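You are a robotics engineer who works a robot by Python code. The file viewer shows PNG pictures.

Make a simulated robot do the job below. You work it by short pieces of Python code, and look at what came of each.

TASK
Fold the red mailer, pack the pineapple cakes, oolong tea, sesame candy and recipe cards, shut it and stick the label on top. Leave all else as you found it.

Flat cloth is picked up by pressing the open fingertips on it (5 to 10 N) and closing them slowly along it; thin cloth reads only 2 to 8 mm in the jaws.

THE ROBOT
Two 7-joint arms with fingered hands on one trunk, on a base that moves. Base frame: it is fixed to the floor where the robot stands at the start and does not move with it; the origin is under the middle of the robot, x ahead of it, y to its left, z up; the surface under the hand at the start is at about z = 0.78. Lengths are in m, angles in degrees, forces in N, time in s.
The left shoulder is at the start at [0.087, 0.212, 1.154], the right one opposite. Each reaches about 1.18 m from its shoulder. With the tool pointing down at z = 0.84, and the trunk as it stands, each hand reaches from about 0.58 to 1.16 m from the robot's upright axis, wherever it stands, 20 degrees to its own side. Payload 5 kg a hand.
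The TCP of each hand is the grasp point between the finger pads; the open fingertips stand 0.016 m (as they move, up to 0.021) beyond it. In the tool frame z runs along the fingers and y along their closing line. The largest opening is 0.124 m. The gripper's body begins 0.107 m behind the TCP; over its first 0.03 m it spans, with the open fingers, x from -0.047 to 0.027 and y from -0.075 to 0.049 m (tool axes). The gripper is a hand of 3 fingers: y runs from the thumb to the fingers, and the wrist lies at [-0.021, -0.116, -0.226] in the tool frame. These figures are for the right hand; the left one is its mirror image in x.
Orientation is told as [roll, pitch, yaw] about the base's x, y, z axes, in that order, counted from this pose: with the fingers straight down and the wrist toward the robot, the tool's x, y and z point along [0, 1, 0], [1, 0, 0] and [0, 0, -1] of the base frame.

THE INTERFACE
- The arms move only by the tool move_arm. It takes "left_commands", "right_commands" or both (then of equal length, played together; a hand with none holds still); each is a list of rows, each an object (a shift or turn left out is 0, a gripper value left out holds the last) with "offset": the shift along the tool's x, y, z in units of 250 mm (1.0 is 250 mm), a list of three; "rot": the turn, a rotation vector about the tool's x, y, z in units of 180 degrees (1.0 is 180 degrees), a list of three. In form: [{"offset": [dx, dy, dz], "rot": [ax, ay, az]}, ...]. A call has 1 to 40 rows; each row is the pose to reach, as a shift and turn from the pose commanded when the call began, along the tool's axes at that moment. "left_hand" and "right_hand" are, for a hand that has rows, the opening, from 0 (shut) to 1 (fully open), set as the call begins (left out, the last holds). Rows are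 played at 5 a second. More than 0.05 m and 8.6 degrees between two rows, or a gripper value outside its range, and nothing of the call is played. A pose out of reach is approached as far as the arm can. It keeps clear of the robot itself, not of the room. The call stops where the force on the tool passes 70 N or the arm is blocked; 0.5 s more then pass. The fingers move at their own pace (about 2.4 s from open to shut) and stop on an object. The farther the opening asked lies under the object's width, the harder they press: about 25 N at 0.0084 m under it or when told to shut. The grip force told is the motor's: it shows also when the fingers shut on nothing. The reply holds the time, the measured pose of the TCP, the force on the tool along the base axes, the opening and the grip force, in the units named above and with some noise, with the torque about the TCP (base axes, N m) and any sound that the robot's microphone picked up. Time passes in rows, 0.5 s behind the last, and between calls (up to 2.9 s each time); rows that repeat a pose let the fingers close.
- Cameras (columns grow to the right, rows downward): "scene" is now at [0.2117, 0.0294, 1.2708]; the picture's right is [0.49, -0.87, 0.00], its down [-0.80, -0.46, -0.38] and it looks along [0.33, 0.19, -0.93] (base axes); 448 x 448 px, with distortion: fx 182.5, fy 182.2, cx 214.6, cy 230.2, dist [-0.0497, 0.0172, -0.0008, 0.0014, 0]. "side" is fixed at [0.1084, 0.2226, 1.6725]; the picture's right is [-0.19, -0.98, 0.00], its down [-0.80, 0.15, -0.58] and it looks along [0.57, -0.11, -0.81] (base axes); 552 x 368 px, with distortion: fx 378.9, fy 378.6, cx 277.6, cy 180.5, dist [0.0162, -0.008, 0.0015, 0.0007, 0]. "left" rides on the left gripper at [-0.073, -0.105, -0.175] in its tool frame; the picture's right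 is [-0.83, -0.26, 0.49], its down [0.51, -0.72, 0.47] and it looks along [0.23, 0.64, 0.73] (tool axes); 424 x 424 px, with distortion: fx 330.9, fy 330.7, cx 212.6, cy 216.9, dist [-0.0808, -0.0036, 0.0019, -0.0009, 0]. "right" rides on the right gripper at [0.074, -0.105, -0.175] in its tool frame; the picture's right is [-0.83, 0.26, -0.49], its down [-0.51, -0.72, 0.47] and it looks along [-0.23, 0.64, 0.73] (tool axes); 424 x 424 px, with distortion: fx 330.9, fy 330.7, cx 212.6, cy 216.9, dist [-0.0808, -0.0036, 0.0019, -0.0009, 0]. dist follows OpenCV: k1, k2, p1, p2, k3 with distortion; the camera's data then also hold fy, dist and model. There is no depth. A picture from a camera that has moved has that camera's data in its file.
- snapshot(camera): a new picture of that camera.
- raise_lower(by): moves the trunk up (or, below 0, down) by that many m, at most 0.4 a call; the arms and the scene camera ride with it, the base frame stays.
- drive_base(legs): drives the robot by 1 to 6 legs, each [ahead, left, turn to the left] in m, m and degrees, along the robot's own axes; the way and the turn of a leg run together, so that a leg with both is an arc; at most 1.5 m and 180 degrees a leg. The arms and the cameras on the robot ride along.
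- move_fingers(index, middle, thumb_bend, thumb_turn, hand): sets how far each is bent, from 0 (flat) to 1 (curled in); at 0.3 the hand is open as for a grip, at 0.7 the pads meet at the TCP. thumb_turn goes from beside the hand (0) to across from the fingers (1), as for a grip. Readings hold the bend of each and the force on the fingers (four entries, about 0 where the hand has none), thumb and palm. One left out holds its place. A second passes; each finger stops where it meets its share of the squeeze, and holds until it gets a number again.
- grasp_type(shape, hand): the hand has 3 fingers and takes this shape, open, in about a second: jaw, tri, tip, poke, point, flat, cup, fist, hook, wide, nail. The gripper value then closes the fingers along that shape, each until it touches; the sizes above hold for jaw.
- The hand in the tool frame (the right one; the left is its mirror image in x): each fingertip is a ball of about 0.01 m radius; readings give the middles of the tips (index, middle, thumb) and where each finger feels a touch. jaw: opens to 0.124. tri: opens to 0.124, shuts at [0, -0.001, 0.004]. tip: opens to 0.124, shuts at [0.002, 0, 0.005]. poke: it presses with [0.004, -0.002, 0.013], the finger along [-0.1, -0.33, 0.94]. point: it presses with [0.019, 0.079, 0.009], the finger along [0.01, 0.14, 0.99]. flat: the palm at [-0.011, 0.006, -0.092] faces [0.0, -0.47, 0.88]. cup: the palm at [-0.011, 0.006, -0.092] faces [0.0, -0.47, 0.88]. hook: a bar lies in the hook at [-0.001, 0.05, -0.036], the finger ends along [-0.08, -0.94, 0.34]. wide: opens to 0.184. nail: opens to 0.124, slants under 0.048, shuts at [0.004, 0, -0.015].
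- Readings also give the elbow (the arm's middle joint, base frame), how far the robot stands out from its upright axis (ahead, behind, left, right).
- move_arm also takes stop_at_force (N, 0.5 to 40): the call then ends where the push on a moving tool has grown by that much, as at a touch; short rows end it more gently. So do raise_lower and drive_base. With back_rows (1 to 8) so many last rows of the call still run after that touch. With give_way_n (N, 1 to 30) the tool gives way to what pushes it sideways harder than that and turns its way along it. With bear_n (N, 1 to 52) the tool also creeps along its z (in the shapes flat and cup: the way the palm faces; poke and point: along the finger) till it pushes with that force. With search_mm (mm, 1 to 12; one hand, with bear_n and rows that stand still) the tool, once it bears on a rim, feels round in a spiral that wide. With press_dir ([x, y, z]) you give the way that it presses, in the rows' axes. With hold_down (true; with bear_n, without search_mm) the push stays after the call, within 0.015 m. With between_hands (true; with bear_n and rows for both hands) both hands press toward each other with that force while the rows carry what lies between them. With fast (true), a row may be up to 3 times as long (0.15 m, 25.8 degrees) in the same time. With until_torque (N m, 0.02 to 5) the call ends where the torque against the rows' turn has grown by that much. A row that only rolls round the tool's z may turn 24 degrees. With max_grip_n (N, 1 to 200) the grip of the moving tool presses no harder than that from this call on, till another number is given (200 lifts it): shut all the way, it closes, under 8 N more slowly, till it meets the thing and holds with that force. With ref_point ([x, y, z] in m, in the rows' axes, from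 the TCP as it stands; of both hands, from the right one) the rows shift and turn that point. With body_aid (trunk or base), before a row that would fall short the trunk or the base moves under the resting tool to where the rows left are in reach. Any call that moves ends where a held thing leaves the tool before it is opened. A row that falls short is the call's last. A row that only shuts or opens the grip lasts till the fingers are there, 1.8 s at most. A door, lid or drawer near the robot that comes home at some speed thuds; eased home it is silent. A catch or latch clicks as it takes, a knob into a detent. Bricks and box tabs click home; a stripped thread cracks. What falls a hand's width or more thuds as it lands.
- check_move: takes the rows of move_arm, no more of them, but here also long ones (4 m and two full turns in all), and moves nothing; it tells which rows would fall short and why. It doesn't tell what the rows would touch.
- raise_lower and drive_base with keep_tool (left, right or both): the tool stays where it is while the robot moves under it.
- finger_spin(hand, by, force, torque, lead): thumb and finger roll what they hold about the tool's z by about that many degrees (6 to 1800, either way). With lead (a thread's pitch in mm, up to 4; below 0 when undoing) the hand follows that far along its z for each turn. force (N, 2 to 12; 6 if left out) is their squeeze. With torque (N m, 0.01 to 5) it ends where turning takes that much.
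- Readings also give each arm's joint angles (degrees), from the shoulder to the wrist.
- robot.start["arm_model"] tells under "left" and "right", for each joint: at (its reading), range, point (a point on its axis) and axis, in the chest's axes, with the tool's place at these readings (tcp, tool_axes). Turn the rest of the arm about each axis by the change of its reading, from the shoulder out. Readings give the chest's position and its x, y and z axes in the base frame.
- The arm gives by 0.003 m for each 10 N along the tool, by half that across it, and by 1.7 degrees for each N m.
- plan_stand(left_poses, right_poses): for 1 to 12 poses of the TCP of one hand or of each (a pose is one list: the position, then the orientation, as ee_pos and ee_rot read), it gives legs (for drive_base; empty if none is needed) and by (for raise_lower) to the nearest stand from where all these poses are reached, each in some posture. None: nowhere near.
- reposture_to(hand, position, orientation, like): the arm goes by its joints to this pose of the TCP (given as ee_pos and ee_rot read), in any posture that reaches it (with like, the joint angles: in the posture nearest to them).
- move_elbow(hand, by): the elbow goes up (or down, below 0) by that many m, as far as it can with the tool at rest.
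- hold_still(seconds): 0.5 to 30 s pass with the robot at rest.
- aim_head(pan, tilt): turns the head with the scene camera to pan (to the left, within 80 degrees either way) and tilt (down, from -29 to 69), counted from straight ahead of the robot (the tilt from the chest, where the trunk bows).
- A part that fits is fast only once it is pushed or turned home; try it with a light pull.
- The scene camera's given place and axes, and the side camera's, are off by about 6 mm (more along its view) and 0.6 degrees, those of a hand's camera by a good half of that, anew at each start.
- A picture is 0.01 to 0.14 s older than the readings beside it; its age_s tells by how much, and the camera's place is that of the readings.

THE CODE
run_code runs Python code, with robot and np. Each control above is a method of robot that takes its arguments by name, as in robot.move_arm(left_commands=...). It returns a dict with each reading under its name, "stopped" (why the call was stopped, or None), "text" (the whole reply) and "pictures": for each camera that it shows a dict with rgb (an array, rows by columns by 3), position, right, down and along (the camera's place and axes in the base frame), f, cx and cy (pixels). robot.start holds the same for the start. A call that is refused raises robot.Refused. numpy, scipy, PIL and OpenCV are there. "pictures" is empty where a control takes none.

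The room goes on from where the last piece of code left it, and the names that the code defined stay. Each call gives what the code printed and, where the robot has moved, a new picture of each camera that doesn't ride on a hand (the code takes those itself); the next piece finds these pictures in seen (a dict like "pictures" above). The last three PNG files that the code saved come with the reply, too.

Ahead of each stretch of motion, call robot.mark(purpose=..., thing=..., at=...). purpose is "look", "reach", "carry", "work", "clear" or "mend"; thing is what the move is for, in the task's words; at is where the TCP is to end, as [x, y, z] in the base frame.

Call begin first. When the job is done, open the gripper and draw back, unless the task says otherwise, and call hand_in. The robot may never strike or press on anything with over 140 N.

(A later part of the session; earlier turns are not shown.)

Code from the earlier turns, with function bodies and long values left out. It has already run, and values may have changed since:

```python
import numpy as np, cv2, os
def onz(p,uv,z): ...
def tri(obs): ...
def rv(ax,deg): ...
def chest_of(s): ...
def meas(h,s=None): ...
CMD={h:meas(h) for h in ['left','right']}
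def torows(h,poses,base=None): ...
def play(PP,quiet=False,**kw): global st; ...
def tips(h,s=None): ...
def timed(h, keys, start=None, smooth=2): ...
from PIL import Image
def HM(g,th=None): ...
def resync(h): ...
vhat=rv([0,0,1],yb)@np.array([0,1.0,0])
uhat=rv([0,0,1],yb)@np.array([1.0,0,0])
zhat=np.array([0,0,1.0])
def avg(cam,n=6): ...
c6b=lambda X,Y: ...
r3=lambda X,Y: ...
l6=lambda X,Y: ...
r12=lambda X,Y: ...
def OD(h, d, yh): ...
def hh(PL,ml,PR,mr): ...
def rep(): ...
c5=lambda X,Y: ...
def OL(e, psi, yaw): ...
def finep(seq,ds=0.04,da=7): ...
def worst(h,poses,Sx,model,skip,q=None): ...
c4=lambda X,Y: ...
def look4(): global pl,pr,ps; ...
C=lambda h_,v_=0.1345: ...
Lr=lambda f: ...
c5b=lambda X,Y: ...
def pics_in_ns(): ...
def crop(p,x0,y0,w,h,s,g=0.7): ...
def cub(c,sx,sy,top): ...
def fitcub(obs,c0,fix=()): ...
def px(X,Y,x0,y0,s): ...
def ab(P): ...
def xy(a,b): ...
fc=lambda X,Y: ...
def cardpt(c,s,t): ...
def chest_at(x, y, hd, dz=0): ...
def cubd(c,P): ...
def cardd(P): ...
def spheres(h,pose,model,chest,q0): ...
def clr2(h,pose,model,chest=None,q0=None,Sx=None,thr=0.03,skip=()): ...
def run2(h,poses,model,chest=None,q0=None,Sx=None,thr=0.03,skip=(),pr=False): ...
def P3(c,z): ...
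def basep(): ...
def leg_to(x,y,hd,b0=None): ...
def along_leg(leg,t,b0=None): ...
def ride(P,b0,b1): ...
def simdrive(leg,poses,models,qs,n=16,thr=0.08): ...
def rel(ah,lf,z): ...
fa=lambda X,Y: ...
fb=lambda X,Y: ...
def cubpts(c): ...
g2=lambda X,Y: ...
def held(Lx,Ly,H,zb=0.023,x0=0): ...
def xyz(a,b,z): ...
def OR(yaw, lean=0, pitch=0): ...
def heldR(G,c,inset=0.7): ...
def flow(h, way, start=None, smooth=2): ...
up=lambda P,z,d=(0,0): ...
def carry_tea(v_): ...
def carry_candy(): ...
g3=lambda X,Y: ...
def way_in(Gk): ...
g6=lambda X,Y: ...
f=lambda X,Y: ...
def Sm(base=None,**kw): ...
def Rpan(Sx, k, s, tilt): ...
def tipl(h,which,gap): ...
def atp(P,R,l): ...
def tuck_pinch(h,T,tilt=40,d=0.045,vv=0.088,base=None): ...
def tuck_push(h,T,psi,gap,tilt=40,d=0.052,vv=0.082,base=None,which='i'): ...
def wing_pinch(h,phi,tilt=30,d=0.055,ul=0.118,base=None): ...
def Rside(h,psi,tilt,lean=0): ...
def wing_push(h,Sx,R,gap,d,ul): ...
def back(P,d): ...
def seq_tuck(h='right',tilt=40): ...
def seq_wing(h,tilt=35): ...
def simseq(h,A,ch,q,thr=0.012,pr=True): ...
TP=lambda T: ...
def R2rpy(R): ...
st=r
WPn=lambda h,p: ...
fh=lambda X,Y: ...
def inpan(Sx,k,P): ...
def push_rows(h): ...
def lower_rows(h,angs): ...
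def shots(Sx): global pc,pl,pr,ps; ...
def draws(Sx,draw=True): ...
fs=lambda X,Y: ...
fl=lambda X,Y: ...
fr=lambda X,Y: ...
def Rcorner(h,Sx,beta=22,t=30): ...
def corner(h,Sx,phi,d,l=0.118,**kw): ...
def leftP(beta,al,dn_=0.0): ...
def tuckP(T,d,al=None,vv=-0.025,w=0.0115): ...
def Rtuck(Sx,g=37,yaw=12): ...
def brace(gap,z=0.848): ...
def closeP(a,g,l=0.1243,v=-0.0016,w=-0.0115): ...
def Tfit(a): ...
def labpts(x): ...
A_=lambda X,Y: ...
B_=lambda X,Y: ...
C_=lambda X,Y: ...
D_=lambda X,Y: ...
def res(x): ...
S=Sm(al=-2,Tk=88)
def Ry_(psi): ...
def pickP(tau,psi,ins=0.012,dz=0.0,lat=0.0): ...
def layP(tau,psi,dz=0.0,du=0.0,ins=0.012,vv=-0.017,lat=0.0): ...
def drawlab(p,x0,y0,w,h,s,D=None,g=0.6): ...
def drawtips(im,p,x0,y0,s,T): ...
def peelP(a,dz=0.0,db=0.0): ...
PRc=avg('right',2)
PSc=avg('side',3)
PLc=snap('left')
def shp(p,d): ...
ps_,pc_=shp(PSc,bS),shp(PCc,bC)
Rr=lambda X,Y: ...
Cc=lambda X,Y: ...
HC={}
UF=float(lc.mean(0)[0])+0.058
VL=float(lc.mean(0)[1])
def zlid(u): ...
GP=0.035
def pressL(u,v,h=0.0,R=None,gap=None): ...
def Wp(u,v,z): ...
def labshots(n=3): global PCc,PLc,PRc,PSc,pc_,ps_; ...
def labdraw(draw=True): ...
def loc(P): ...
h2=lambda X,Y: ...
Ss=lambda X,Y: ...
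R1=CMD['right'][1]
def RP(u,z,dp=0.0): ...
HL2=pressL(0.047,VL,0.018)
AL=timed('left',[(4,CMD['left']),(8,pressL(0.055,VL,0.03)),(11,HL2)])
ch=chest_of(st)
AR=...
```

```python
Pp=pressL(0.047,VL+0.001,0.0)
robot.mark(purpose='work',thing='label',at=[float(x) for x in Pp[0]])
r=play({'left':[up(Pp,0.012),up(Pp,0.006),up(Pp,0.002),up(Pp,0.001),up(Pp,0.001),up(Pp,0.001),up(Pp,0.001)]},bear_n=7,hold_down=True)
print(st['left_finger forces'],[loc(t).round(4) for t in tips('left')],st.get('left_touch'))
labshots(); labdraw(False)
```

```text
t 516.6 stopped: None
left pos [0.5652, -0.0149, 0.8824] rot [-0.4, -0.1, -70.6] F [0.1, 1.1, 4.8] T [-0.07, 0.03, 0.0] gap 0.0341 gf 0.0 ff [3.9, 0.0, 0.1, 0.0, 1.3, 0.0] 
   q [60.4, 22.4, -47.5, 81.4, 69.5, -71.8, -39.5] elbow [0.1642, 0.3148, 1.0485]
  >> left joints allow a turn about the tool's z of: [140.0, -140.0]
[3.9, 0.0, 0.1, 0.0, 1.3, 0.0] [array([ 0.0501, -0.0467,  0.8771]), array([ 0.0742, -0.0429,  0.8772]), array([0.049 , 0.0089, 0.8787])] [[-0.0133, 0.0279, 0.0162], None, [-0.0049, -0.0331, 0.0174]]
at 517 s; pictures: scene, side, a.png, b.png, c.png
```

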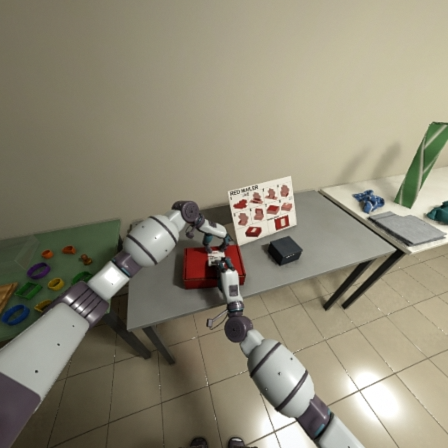

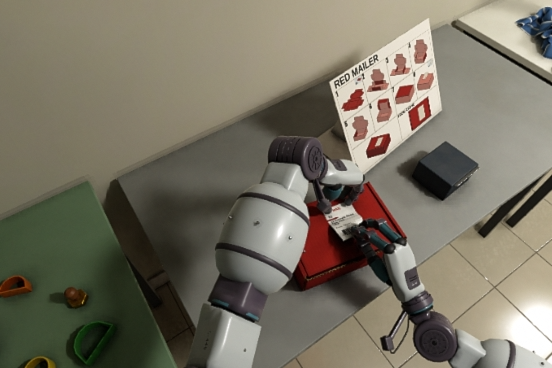

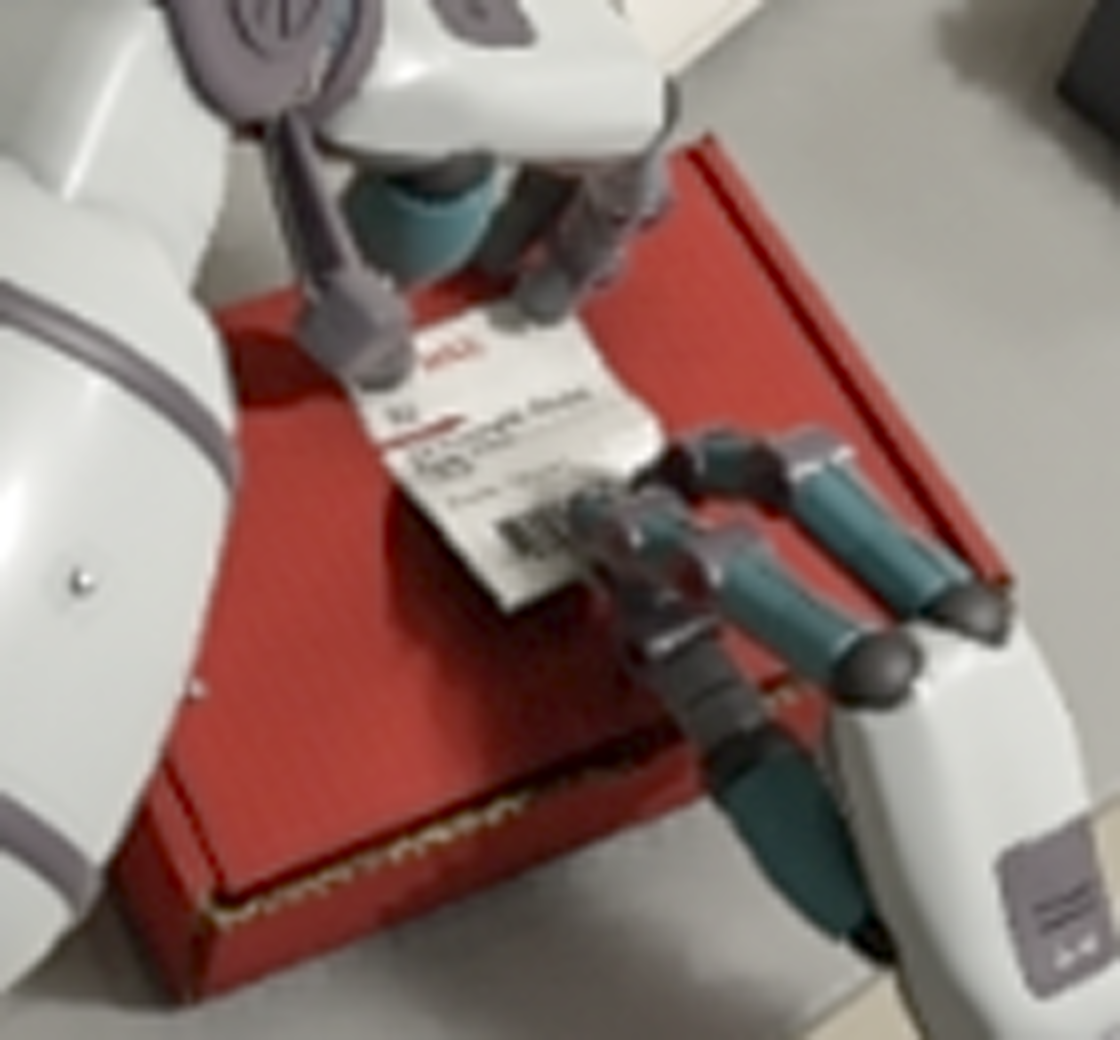

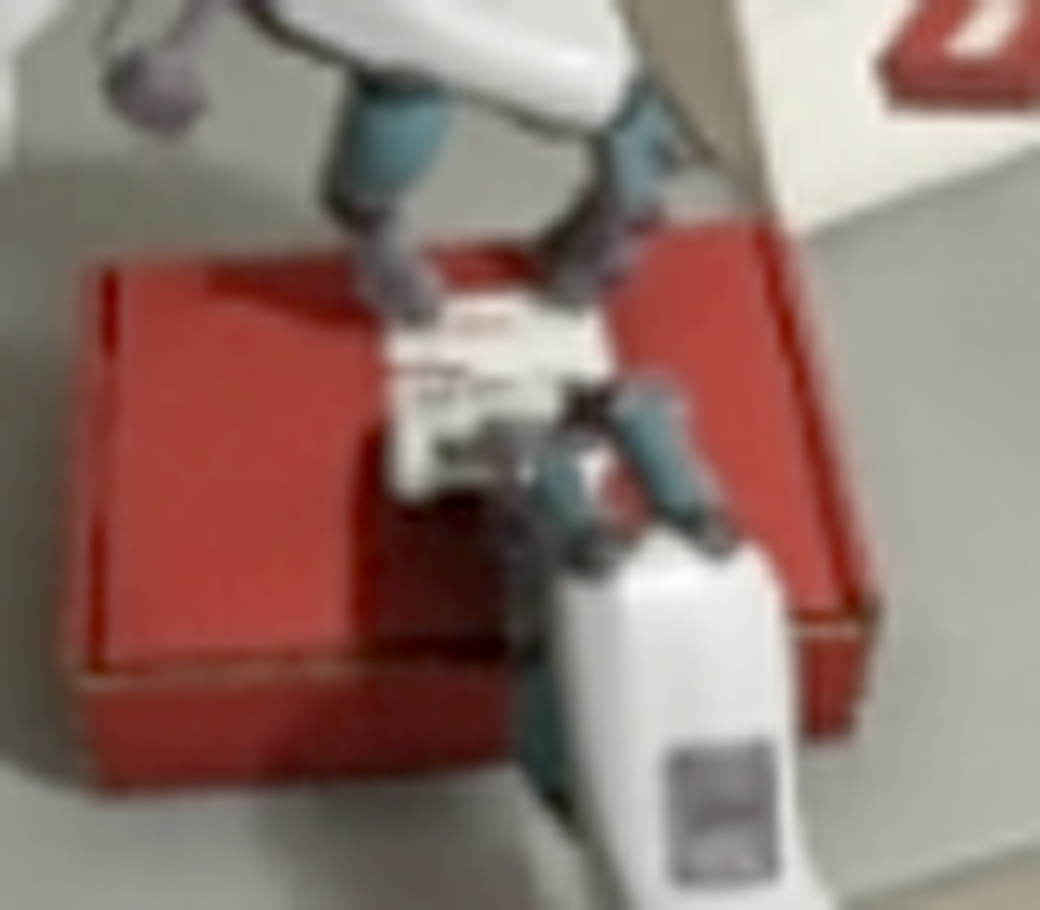

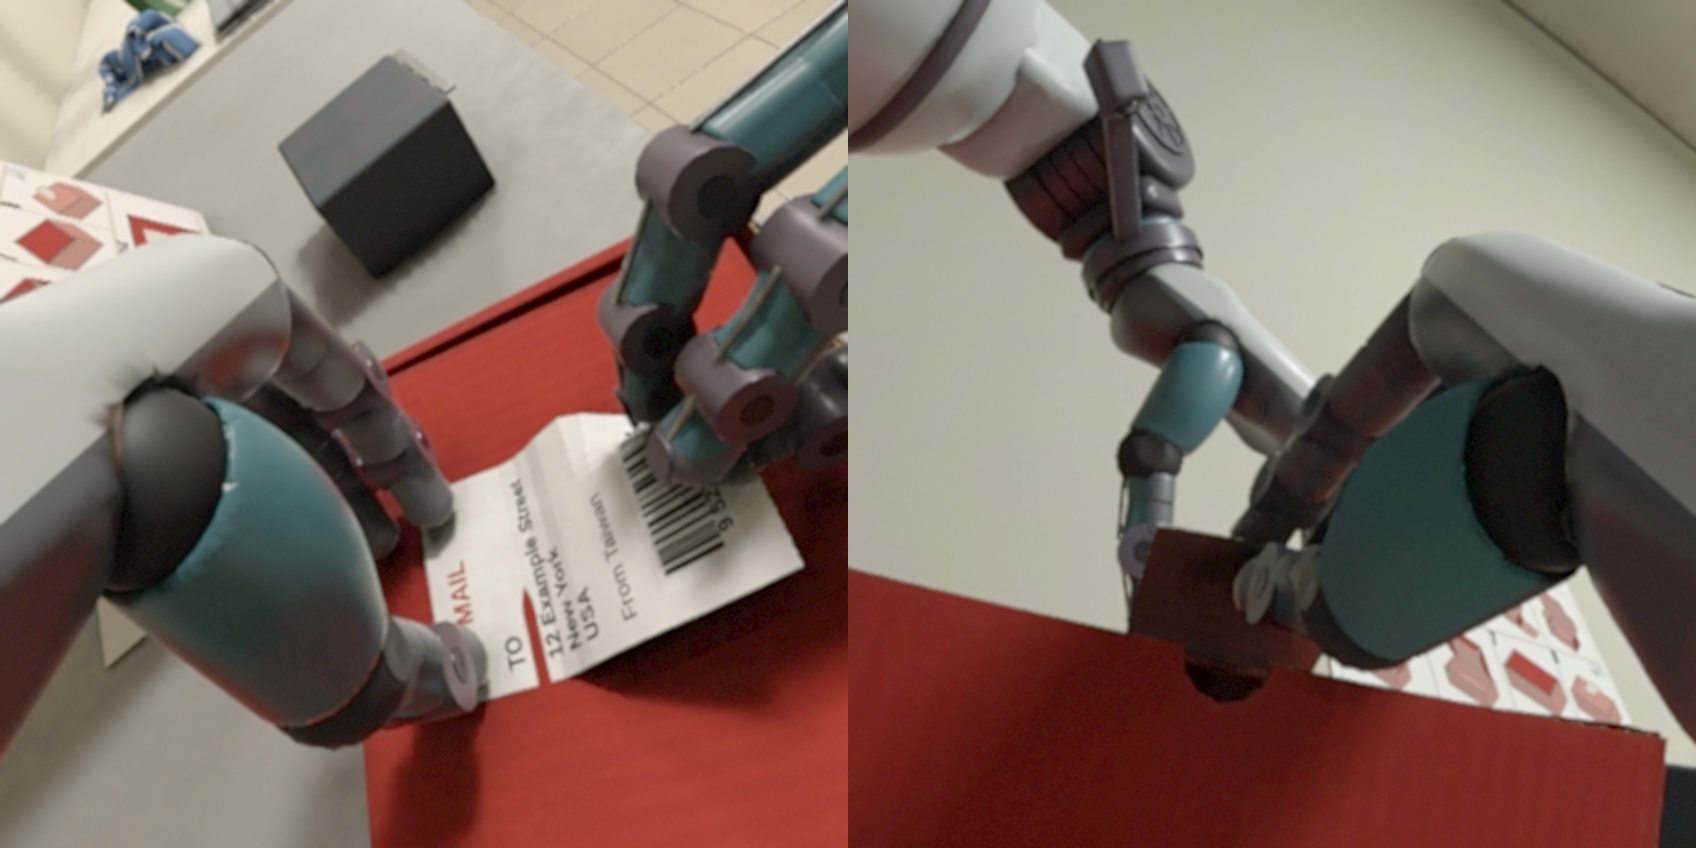

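```python
P0=CMD['right']
def RB(d,dz): return (P0[0]-uhat*d+zhat*dz,P0[1])
A=[RB(0,0),RB(0,0.0005),RB(0,0.001),RB(0.002,0.002),RB(0.008,0.003),RB(0.017,0.004),RB(0.028,0.004),RB(0.04,0.004),RB(0.052,0.004),RB(0.062,0.004),RB(0.068,0.004)]
Q=simseq('right',[(P,S,0.014) for P in A[3:]],chest_of(st),np.array(st['right_joint angles']),0.04)
robot.mark(purpose='clear',thing='label',at=[float(x) for x in A[-1][0]])
r=play({'right':A},right_hand=0.014/0.124)
print(st['left_finger forces'],st['left_ft_force'],[loc(t).round(4) for t in tips('left')])
labshots(); labdraw(False)
```

```text
right q0 [ 12  19 -36 102  65  36 -43] qe [  6  21 -37 109  64  38 -45] maxstep [1 0 0 1 0 0 0] j6 [36, 37, 38] j7max 45.0 {'F': ('th0_1', 0.008, 4), 'Ld': ('th0_0', 0.01, 0), 'Tk': ('th0_0', 0.013, 4)}
t 520.3 stopped: None
right pos [0.4041, -0.0455, 0.9008] rot [40.4, -69.4, -19.1] F [-0.3, -0.2, -0.7] T [0.0, 0.02, -0.02] gap 0.0149 gf 0.0 ff [0.0, 0.0, 0.0, 0.0, 0.3, 0.0] 
   q [5.5, 20.7, -36.7, 108.6, 64.5, 37.9, -45.1] elbow [-0.1388, -0.4526, 0.8949]
  >> right joints allow a turn about the tool's z of: [40.0, -280.0]
[0.1, 0.7, 0.0, 0.0, 6.5, 0.0] [-1.2, 1.7, 7.4] [array([ 0.0467, -0.045 ,  0.877 ]), array([ 0.0717, -0.0422,  0.8765]), array([0.0464, 0.0107, 0.8769])]
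at 520 s; pictures: scene, side, a.png, b.png, c.png
```

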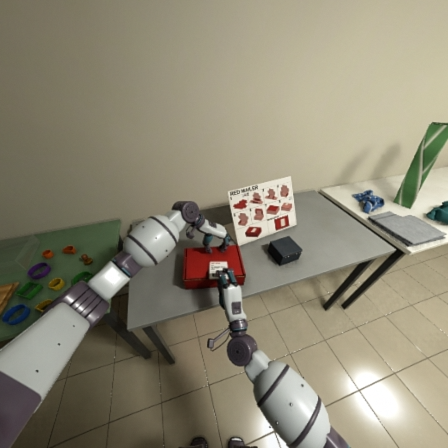

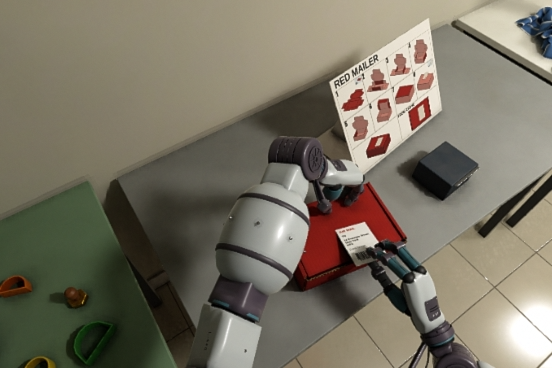

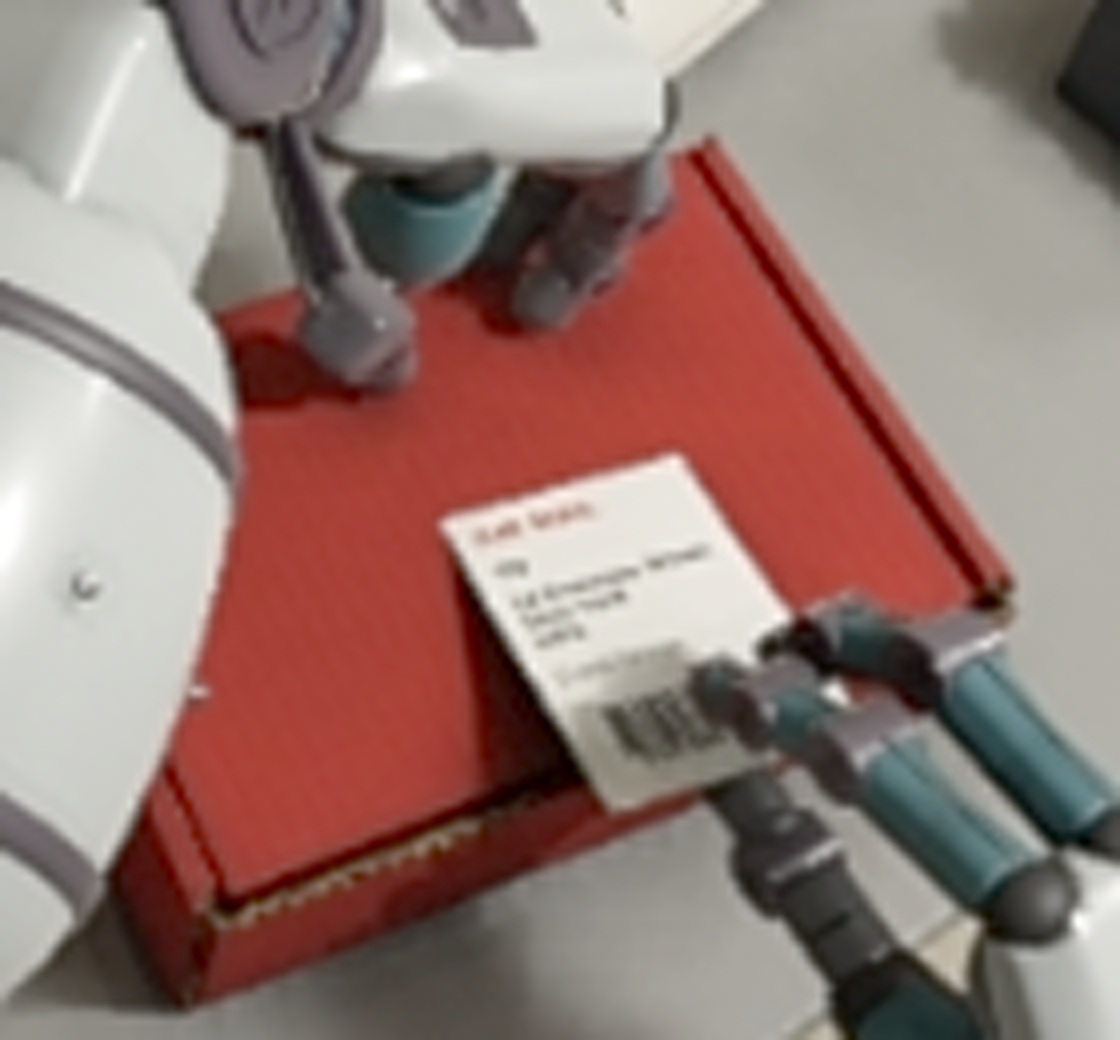

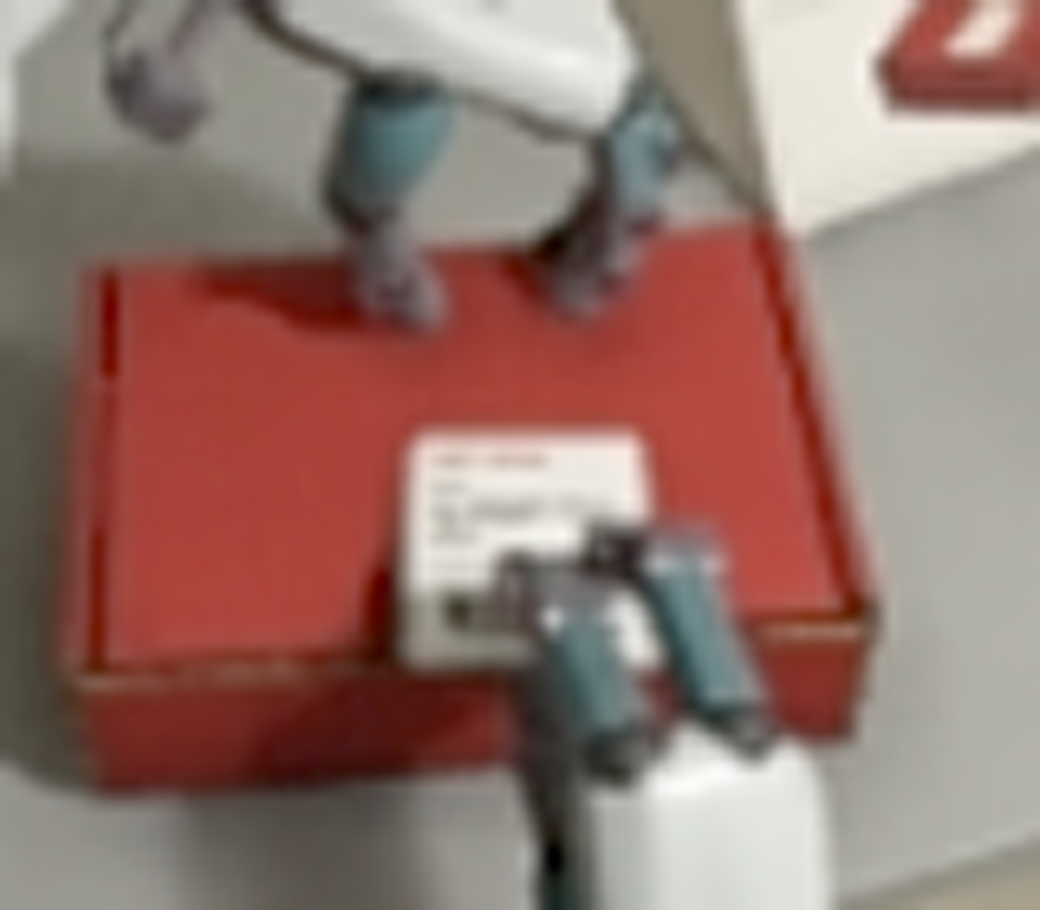

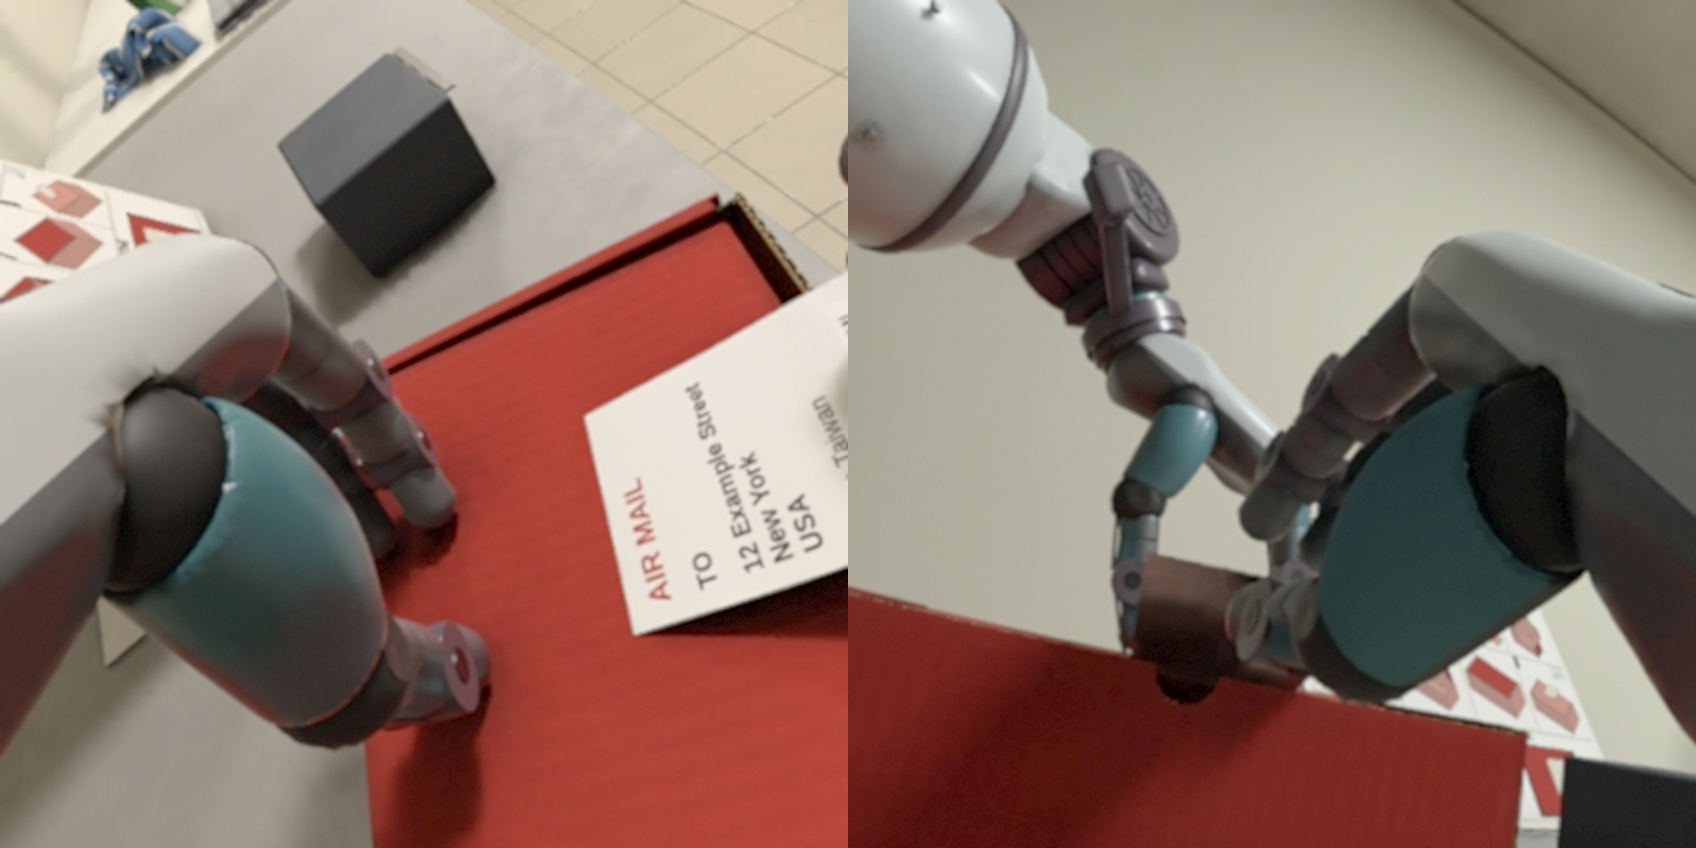

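```python
F=[]
for i in range(8):
    r_=robot.snapshot(camera='right')
    if 'right_finger forces' in r_: F.append(r_['right_finger forces']+r_['right_ft_force']); print(r_.get('right_touch'),r_['right_finger forces'],r_['left_finger forces'])
print(r_.keys() if not F else np.mean(F,0).round(2))
print(r['text'])
PRc=avg('right',4)
Image.fromarray(crop(PRc,120,235,130,130,8,0.45)).save('a.png')
Image.fromarray(crop(PSc,325,215,80,75,13,0.6)).save('b.png')
Image.fromarray(crop(PLc,280,120,144,210,5,0.9)).save('c.png')
```

```text
dict_keys(['stopped', 'text', 'taken', 'pictures'])
time_s: 520.3
left_ee_pos: [0.5633, -0.015, 0.8806]
left_ee_rot: [-0.3, 0.1, -70.5]
left_ft_force: [-1.2, 1.7, 7.4]
left_still pressing with: 7
left_ft_torque: [0.19, 0.11, 0.01]
left_finger_gap: 0.0355
left_gripper_force: 0.1
left_shape: jaw
left_bend: [0.6, 0.59, 0.59, 1.0]
left_finger forces: [0.1, 0.7, 0.0, 0.0, 6.5, 0.0]
left_fingertips: [[-0.0092, 0.0256, 0.0036], [0.016, 0.0269, 0.004], [-0.0004, -0.0294, 0.0038]]
left_touch: [-, [0.0213, 0.0237, 0.0154], [-0.0052, -0.034, 0.0177]]
left_joint angles: [60.2, 22.3, -47.7, 81.1, 69.3, -71.7, -39.5]
left_elbow: [0.1649, 0.3159, 1.0489]
right_ee_pos: [0.4041, -0.0455, 0.9008]
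right_ee_rot: [40.4, -69.4, -19.1]
right_ft_force: [-0.3, -0.2, -0.7]
right_ft_torque: [0.0, 0.02, -0.02]
right_finger_gap: 0.0149
right_gripper_force: 0.0
right_shape: jaw
right_bend: [0.65, 0.66, 0.65, 1.0]
right_finger forces: [0.0, 0.0, 0.0, 0.0, 0.3, 0.0]
right_fingertips: [[0.0095, 0.0168, 0.0043], [-0.0162, 0.0176, 0.005], [-0.0002, -0.0186, 0.0031]]
right_touch: [-, -, [0.001, -0.0078, 0.0031]]
right_joint angles: [5.5, 20.7, -36.7, 108.6, 64.5, 37.9, -45.1]
right_elbow: [-0.1388, -0.4526, 0.8949]
right joints allow a turn about the tool's z of: [40.0, -280.0]
trunk travel left (down, up): [-0.529, 0.034]
robot x, y, heading: [-0.1669, -0.0942, 6.4]
stands out: [0.793, 0.26, 0.466, 0.449]
chest position: [-0.1552, -0.0904, 1.3522]
chest axes: [[0.9632, 0.1077, -0.2464], [-0.1111, 0.9938, 0.0], [0.2449, 0.0274, 0.9692]]
head pan, tilt: [-0.1, 42.1]
at 520 s; pictures: a.png, b.png, c.png
```

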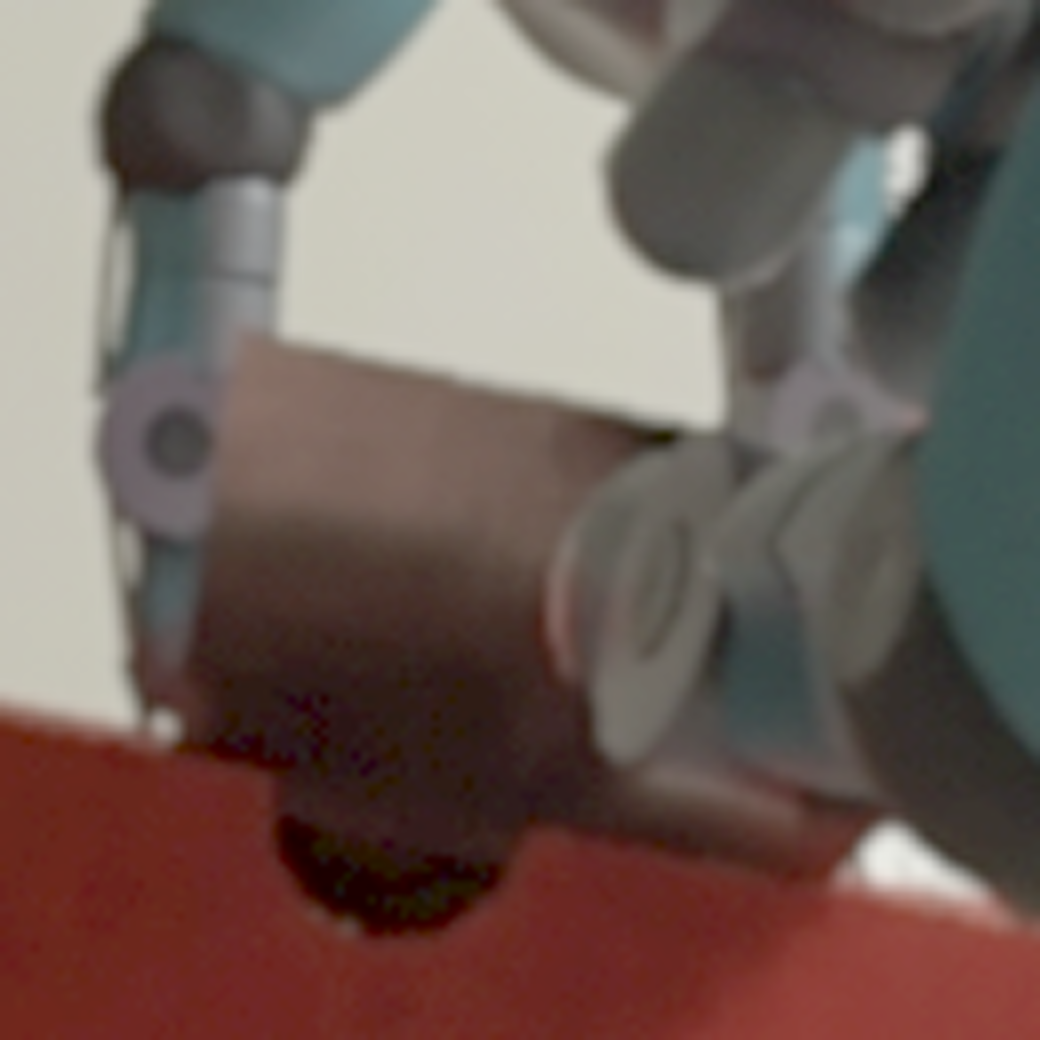

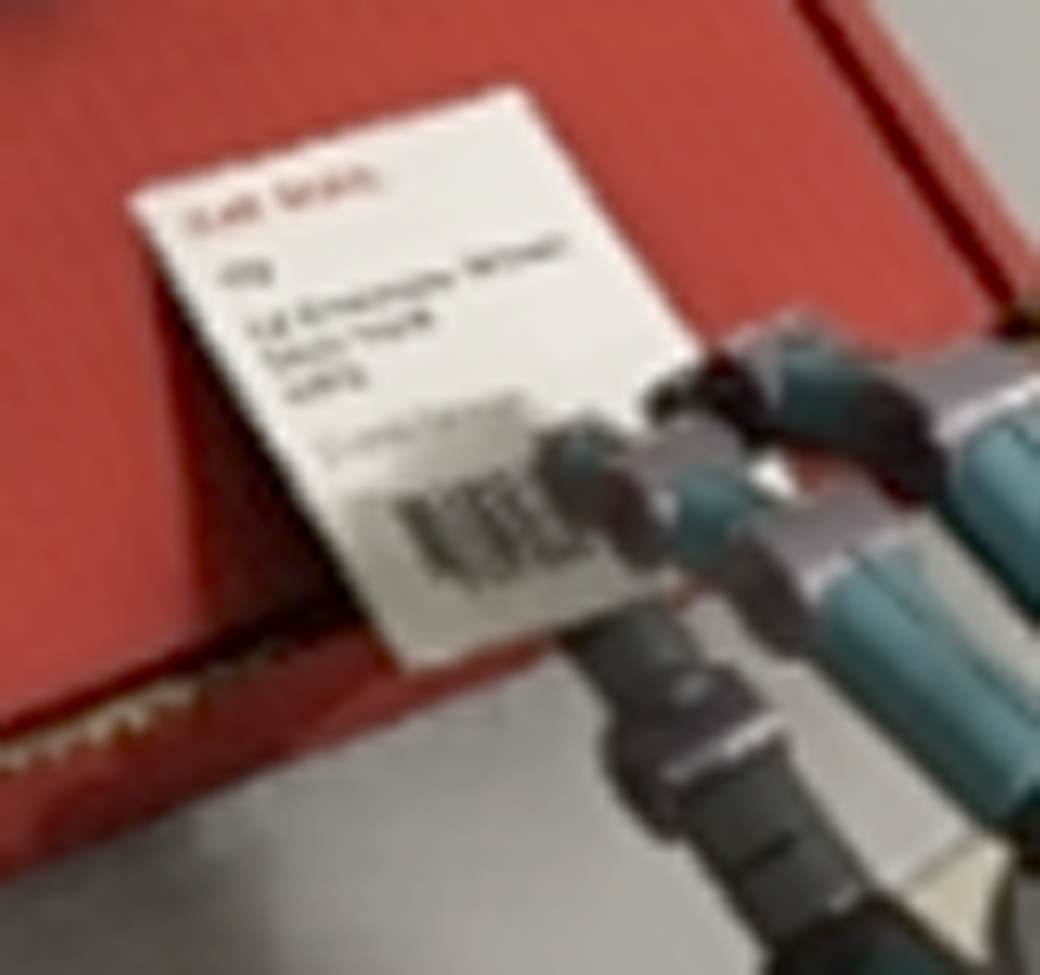

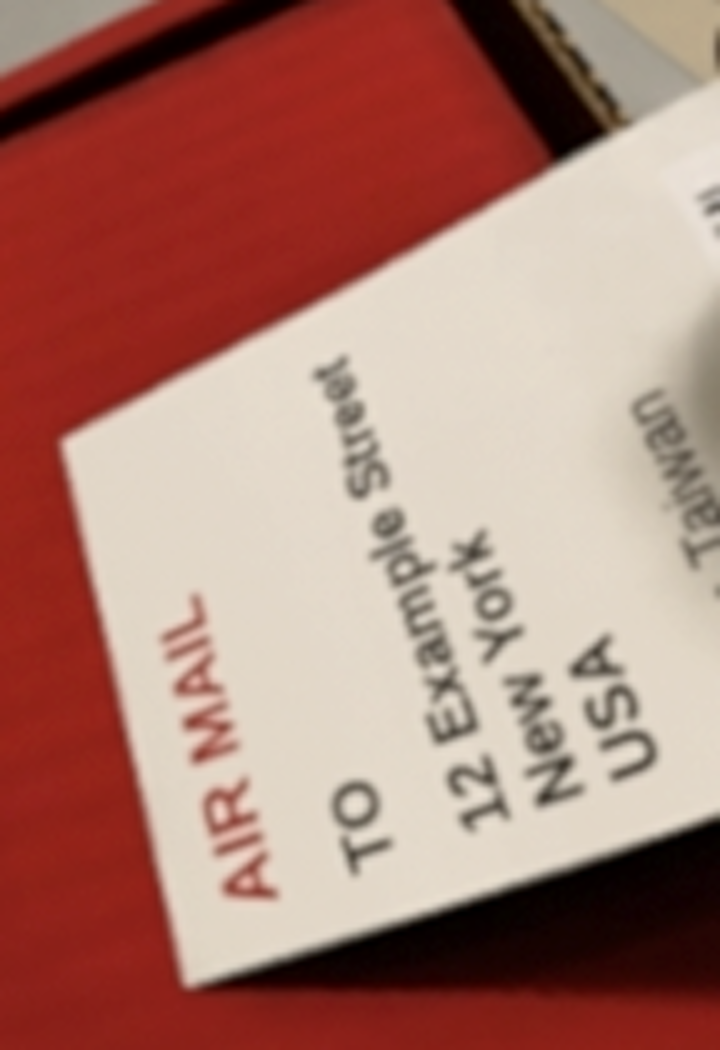

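```python
Ss=lambda X,Y:px(X,Y,325,215,13); Ll=lambda X,Y:px(X,Y,280,120,5); Rr=lambda X,Y:np.array(px(X,Y,120,235,8))-[1.2,-1.5]
for k,o in {'FL':[(PLc,Ll(186,988)),(ps_,Ss(130,198))],'FR':[(PLc,Ll(59,439)),(ps_,Ss(520,87))],'NL':[(PRc,Rr(243,334)),(ps_,Ss(408,672))]}.items():
    HC[k],e=tri(o); print(k,loc(HC[k]).round(4),e,loc(onz(o[0][0],o[0][1],0.8635)[0]).round(4))
print([loc(t).round(4) for t in tips('right')],loc(meas('right')[0]).round(4))
print(np.linalg.norm(HC['FL']-HC['NL']))
```

```text
FL [-0.004   0.0132  0.8597] [array([0.2, 1.4]), array([ 0.3, -0.1])] [-0.0047  0.0135  0.8635]
FR [-0.0101 -0.0636  0.8622] [array([0.5, 0.3]), array([ 0.1, -0.2])] [-0.01   -0.0631  0.8635]
NL [-0.1154  0.0224  0.8942] [array([-0.7,  0.1]), array([ 0.2, -0.1])] [-0.3339  0.0301  0.8635]
[array([-0.1028, -0.0132,  0.9175]), array([-0.0979, -0.0378,  0.9122]), array([-0.1133, -0.0167,  0.8825])] [-0.1105 -0.0203  0.9008]
0.11704134734614251
at 520 s; pictures: none, as the robot has not moved
```

```python
robot.mark(purpose='mend',thing='label',at=[float(x) for x in CMD['right'][0]])
resync('left')
mL=CMD['left']; HL=pressL(0.058,VL+0.001,0.034)
AL=timed('left',[(3,up(mL,0.012)),(7,HL)])
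r=play({'right':[CMD['right']]*7,'left':AL},right_hand=0)
print(st.get('right_touch'),st['right_fingertips'])
labshots(2); labdraw(False)
```

```text
t 522.1 stopped: None
right pos [0.4042, -0.0455, 0.901] rot [40.4, -69.4, -19.1] F [0.3, -0.2, 0.3] T [-0.01, -0.01, -0.01] gap 0.0001 gf 9.5 ff [5.2, 3.2, 0.0, 0.0, 6.7, 0.1] 
   q [5.4, 20.8, -36.7, 108.7, 64.5, 37.9, -45.1] elbow [-0.1372, -0.4525, 0.8925]
left pos [0.5726, -0.0111, 0.9176] rot [-0.3, -0.2, -71.1] F [0.8, 0.1, 0.4] T [0.03, -0.01, 0.01] gap 0.0354 gf 0.0 ff [0.0, 0.1, 0.0, 0.1, 0.1, 0.0] 
   q [62.5, 22.3, -46.8, 81.7, 70.6, -74.2, -38.9] elbow [0.173, 0.3156, 1.0622]
  >> left joints allow a turn about the tool's z of: [140.0, -130.0]
  >> right joints allow a turn about the tool's z of: [40.0, -280.0]
[[0.0088, -0.0009, 0.0027], [-0.0104, 0.001, 0.0047], [0.0021, -0.0014, 0.0048]] [[0.0089, 0.0063, 0.0039], [-0.0154, 0.0074, 0.0045], [0.0005, -0.0085, 0.0023]]
at 522 s; pictures: scene, side, a.png, b.png, c.png
```

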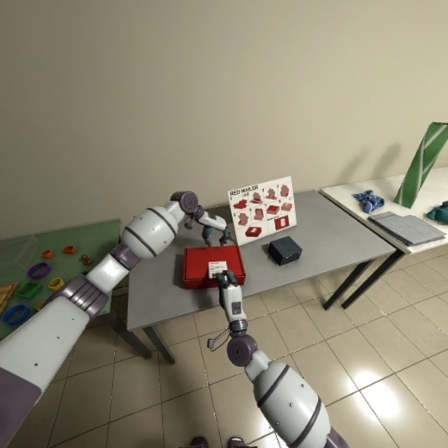

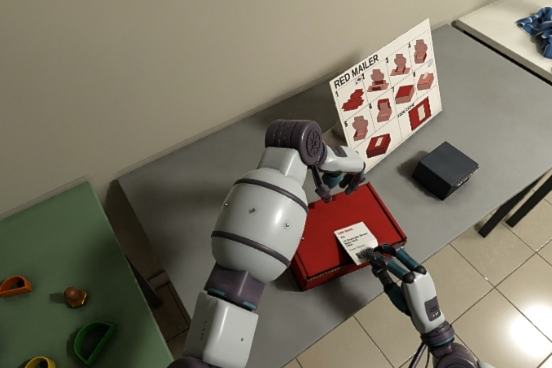

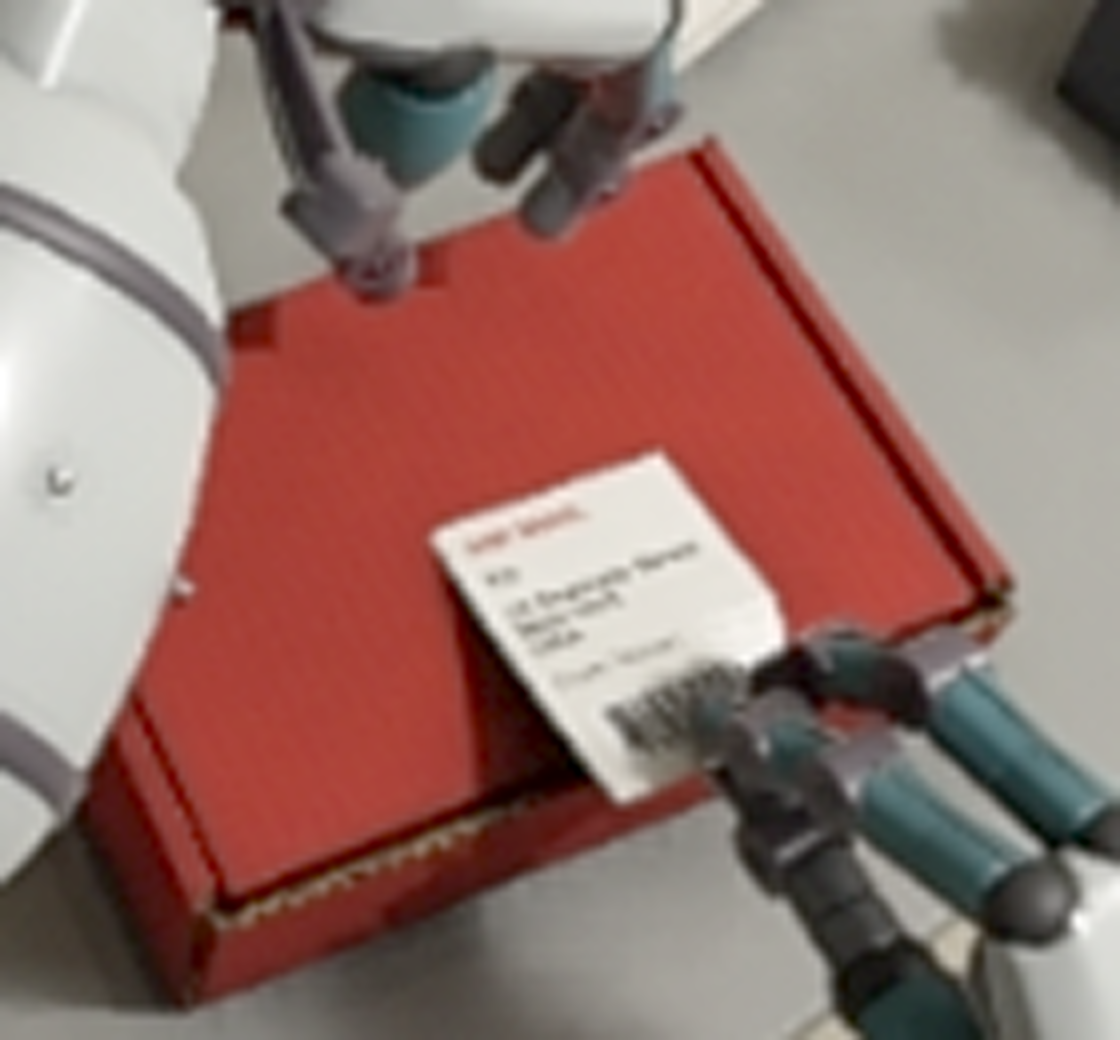

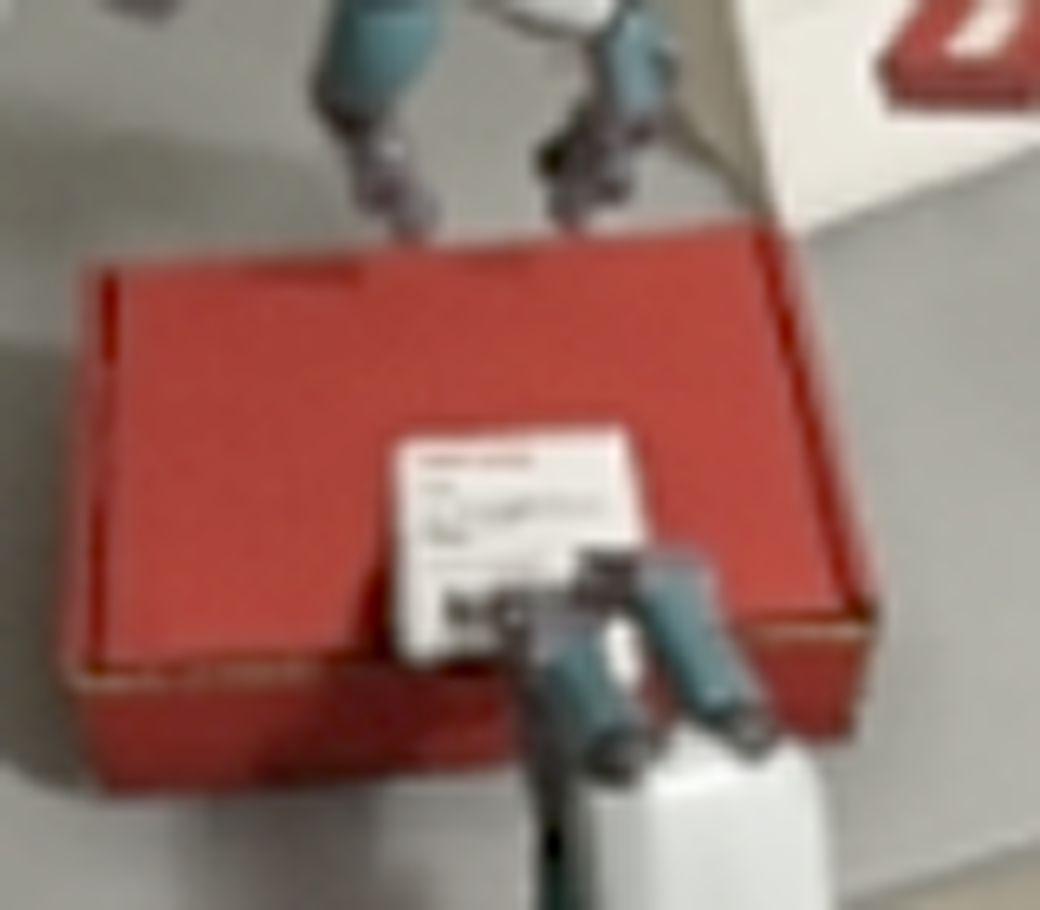

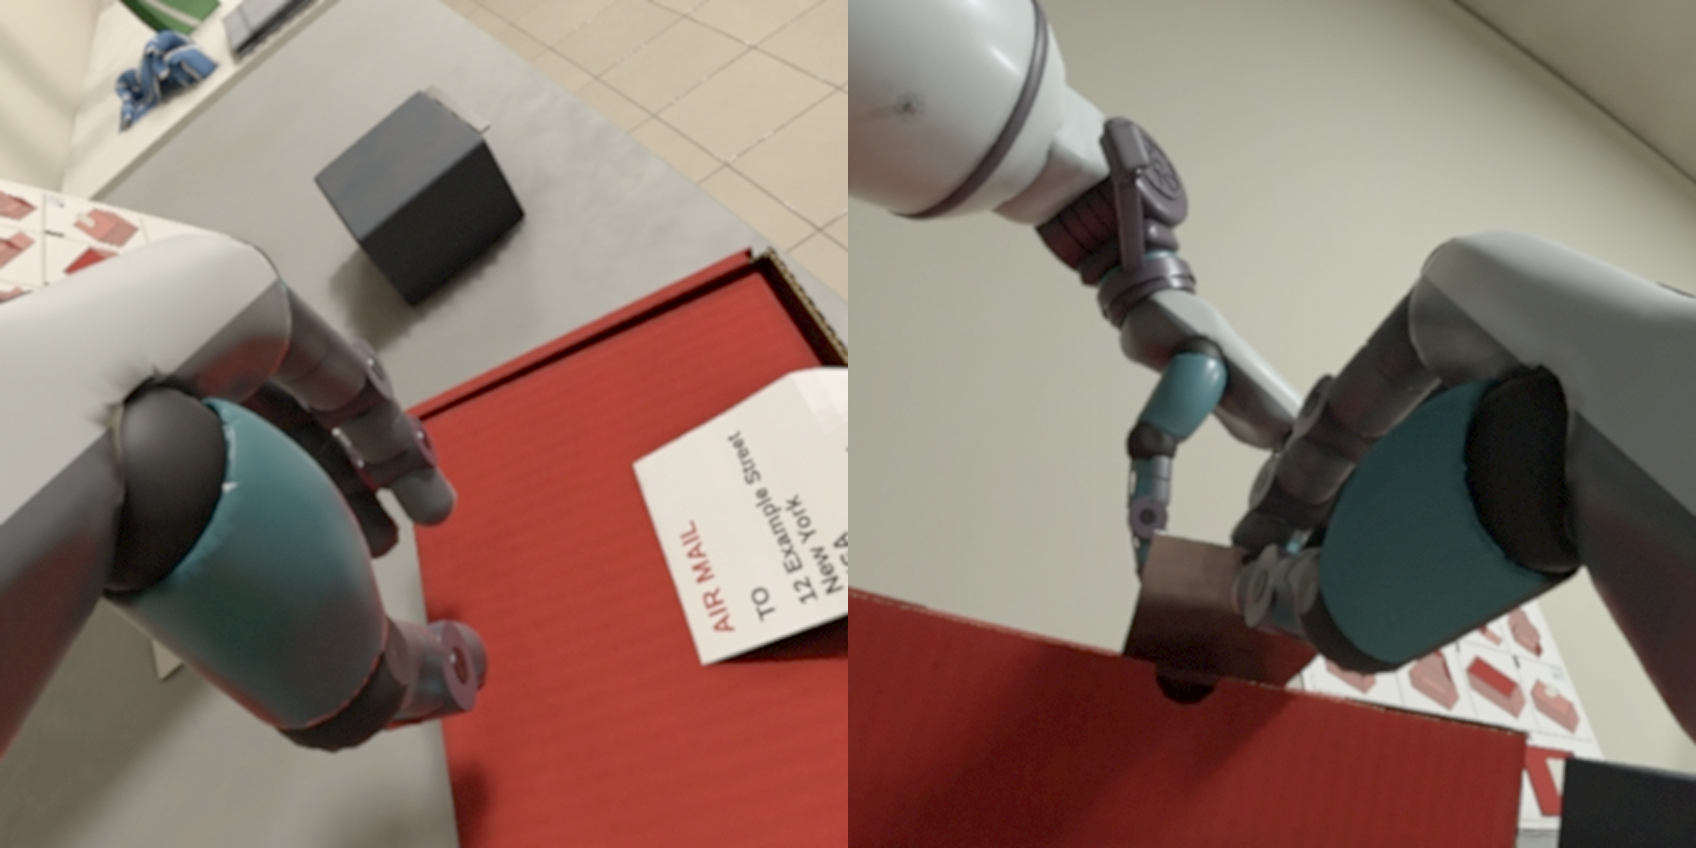

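```python
Ss=lambda X,Y:px(X,Y,280,165,8)
for k,o in {'FL':[(PLc,h2(702,664)),(ps_,Ss(430,533))],'FR':[(PLc,h2(633,465)),(ps_,Ss(660,450))],'NL':[(PRc,h2(305,534)-[1.2,-1.5]),(ps_,Ss(620,805))]}.items():
    HC[k],e=tri(o); print(k,loc(HC[k]).round(4),e,loc(onz(o[0][0],o[0][1],0.8635)[0]).round(4))
print([loc(t).round(4) for t in tips('right')],loc(meas('right')[0]).round(4),loc(CMD['right'][0]).round(4))
print(np.linalg.norm(HC['FL']-HC['NL']))
```

```text
FL [-0.0053  0.0173  0.8575] [array([0. , 0.6]), array([ 0.1, -0. ])] [-0.006   0.0184  0.8635]
FR [-0.0069 -0.0587  0.8618] [array([0.3, 0.3]), array([ 0.1, -0.1])] [-0.0069 -0.0581  0.8635]
NL [-0.1162  0.022   0.9005] [array([ 0.3, -0. ]), array([-0.1,  0. ])] [-0.3333  0.0301  0.8635]
[array([-0.1062, -0.012 ,  0.9079]), array([-0.1015, -0.0354,  0.9032]), array([-0.1109, -0.0179,  0.8925])] [-0.1104 -0.0204  0.901 ] [-0.1125 -0.0214  0.901 ]
0.11905934700526075
at 522 s; pictures: none, as the robot has not moved
```

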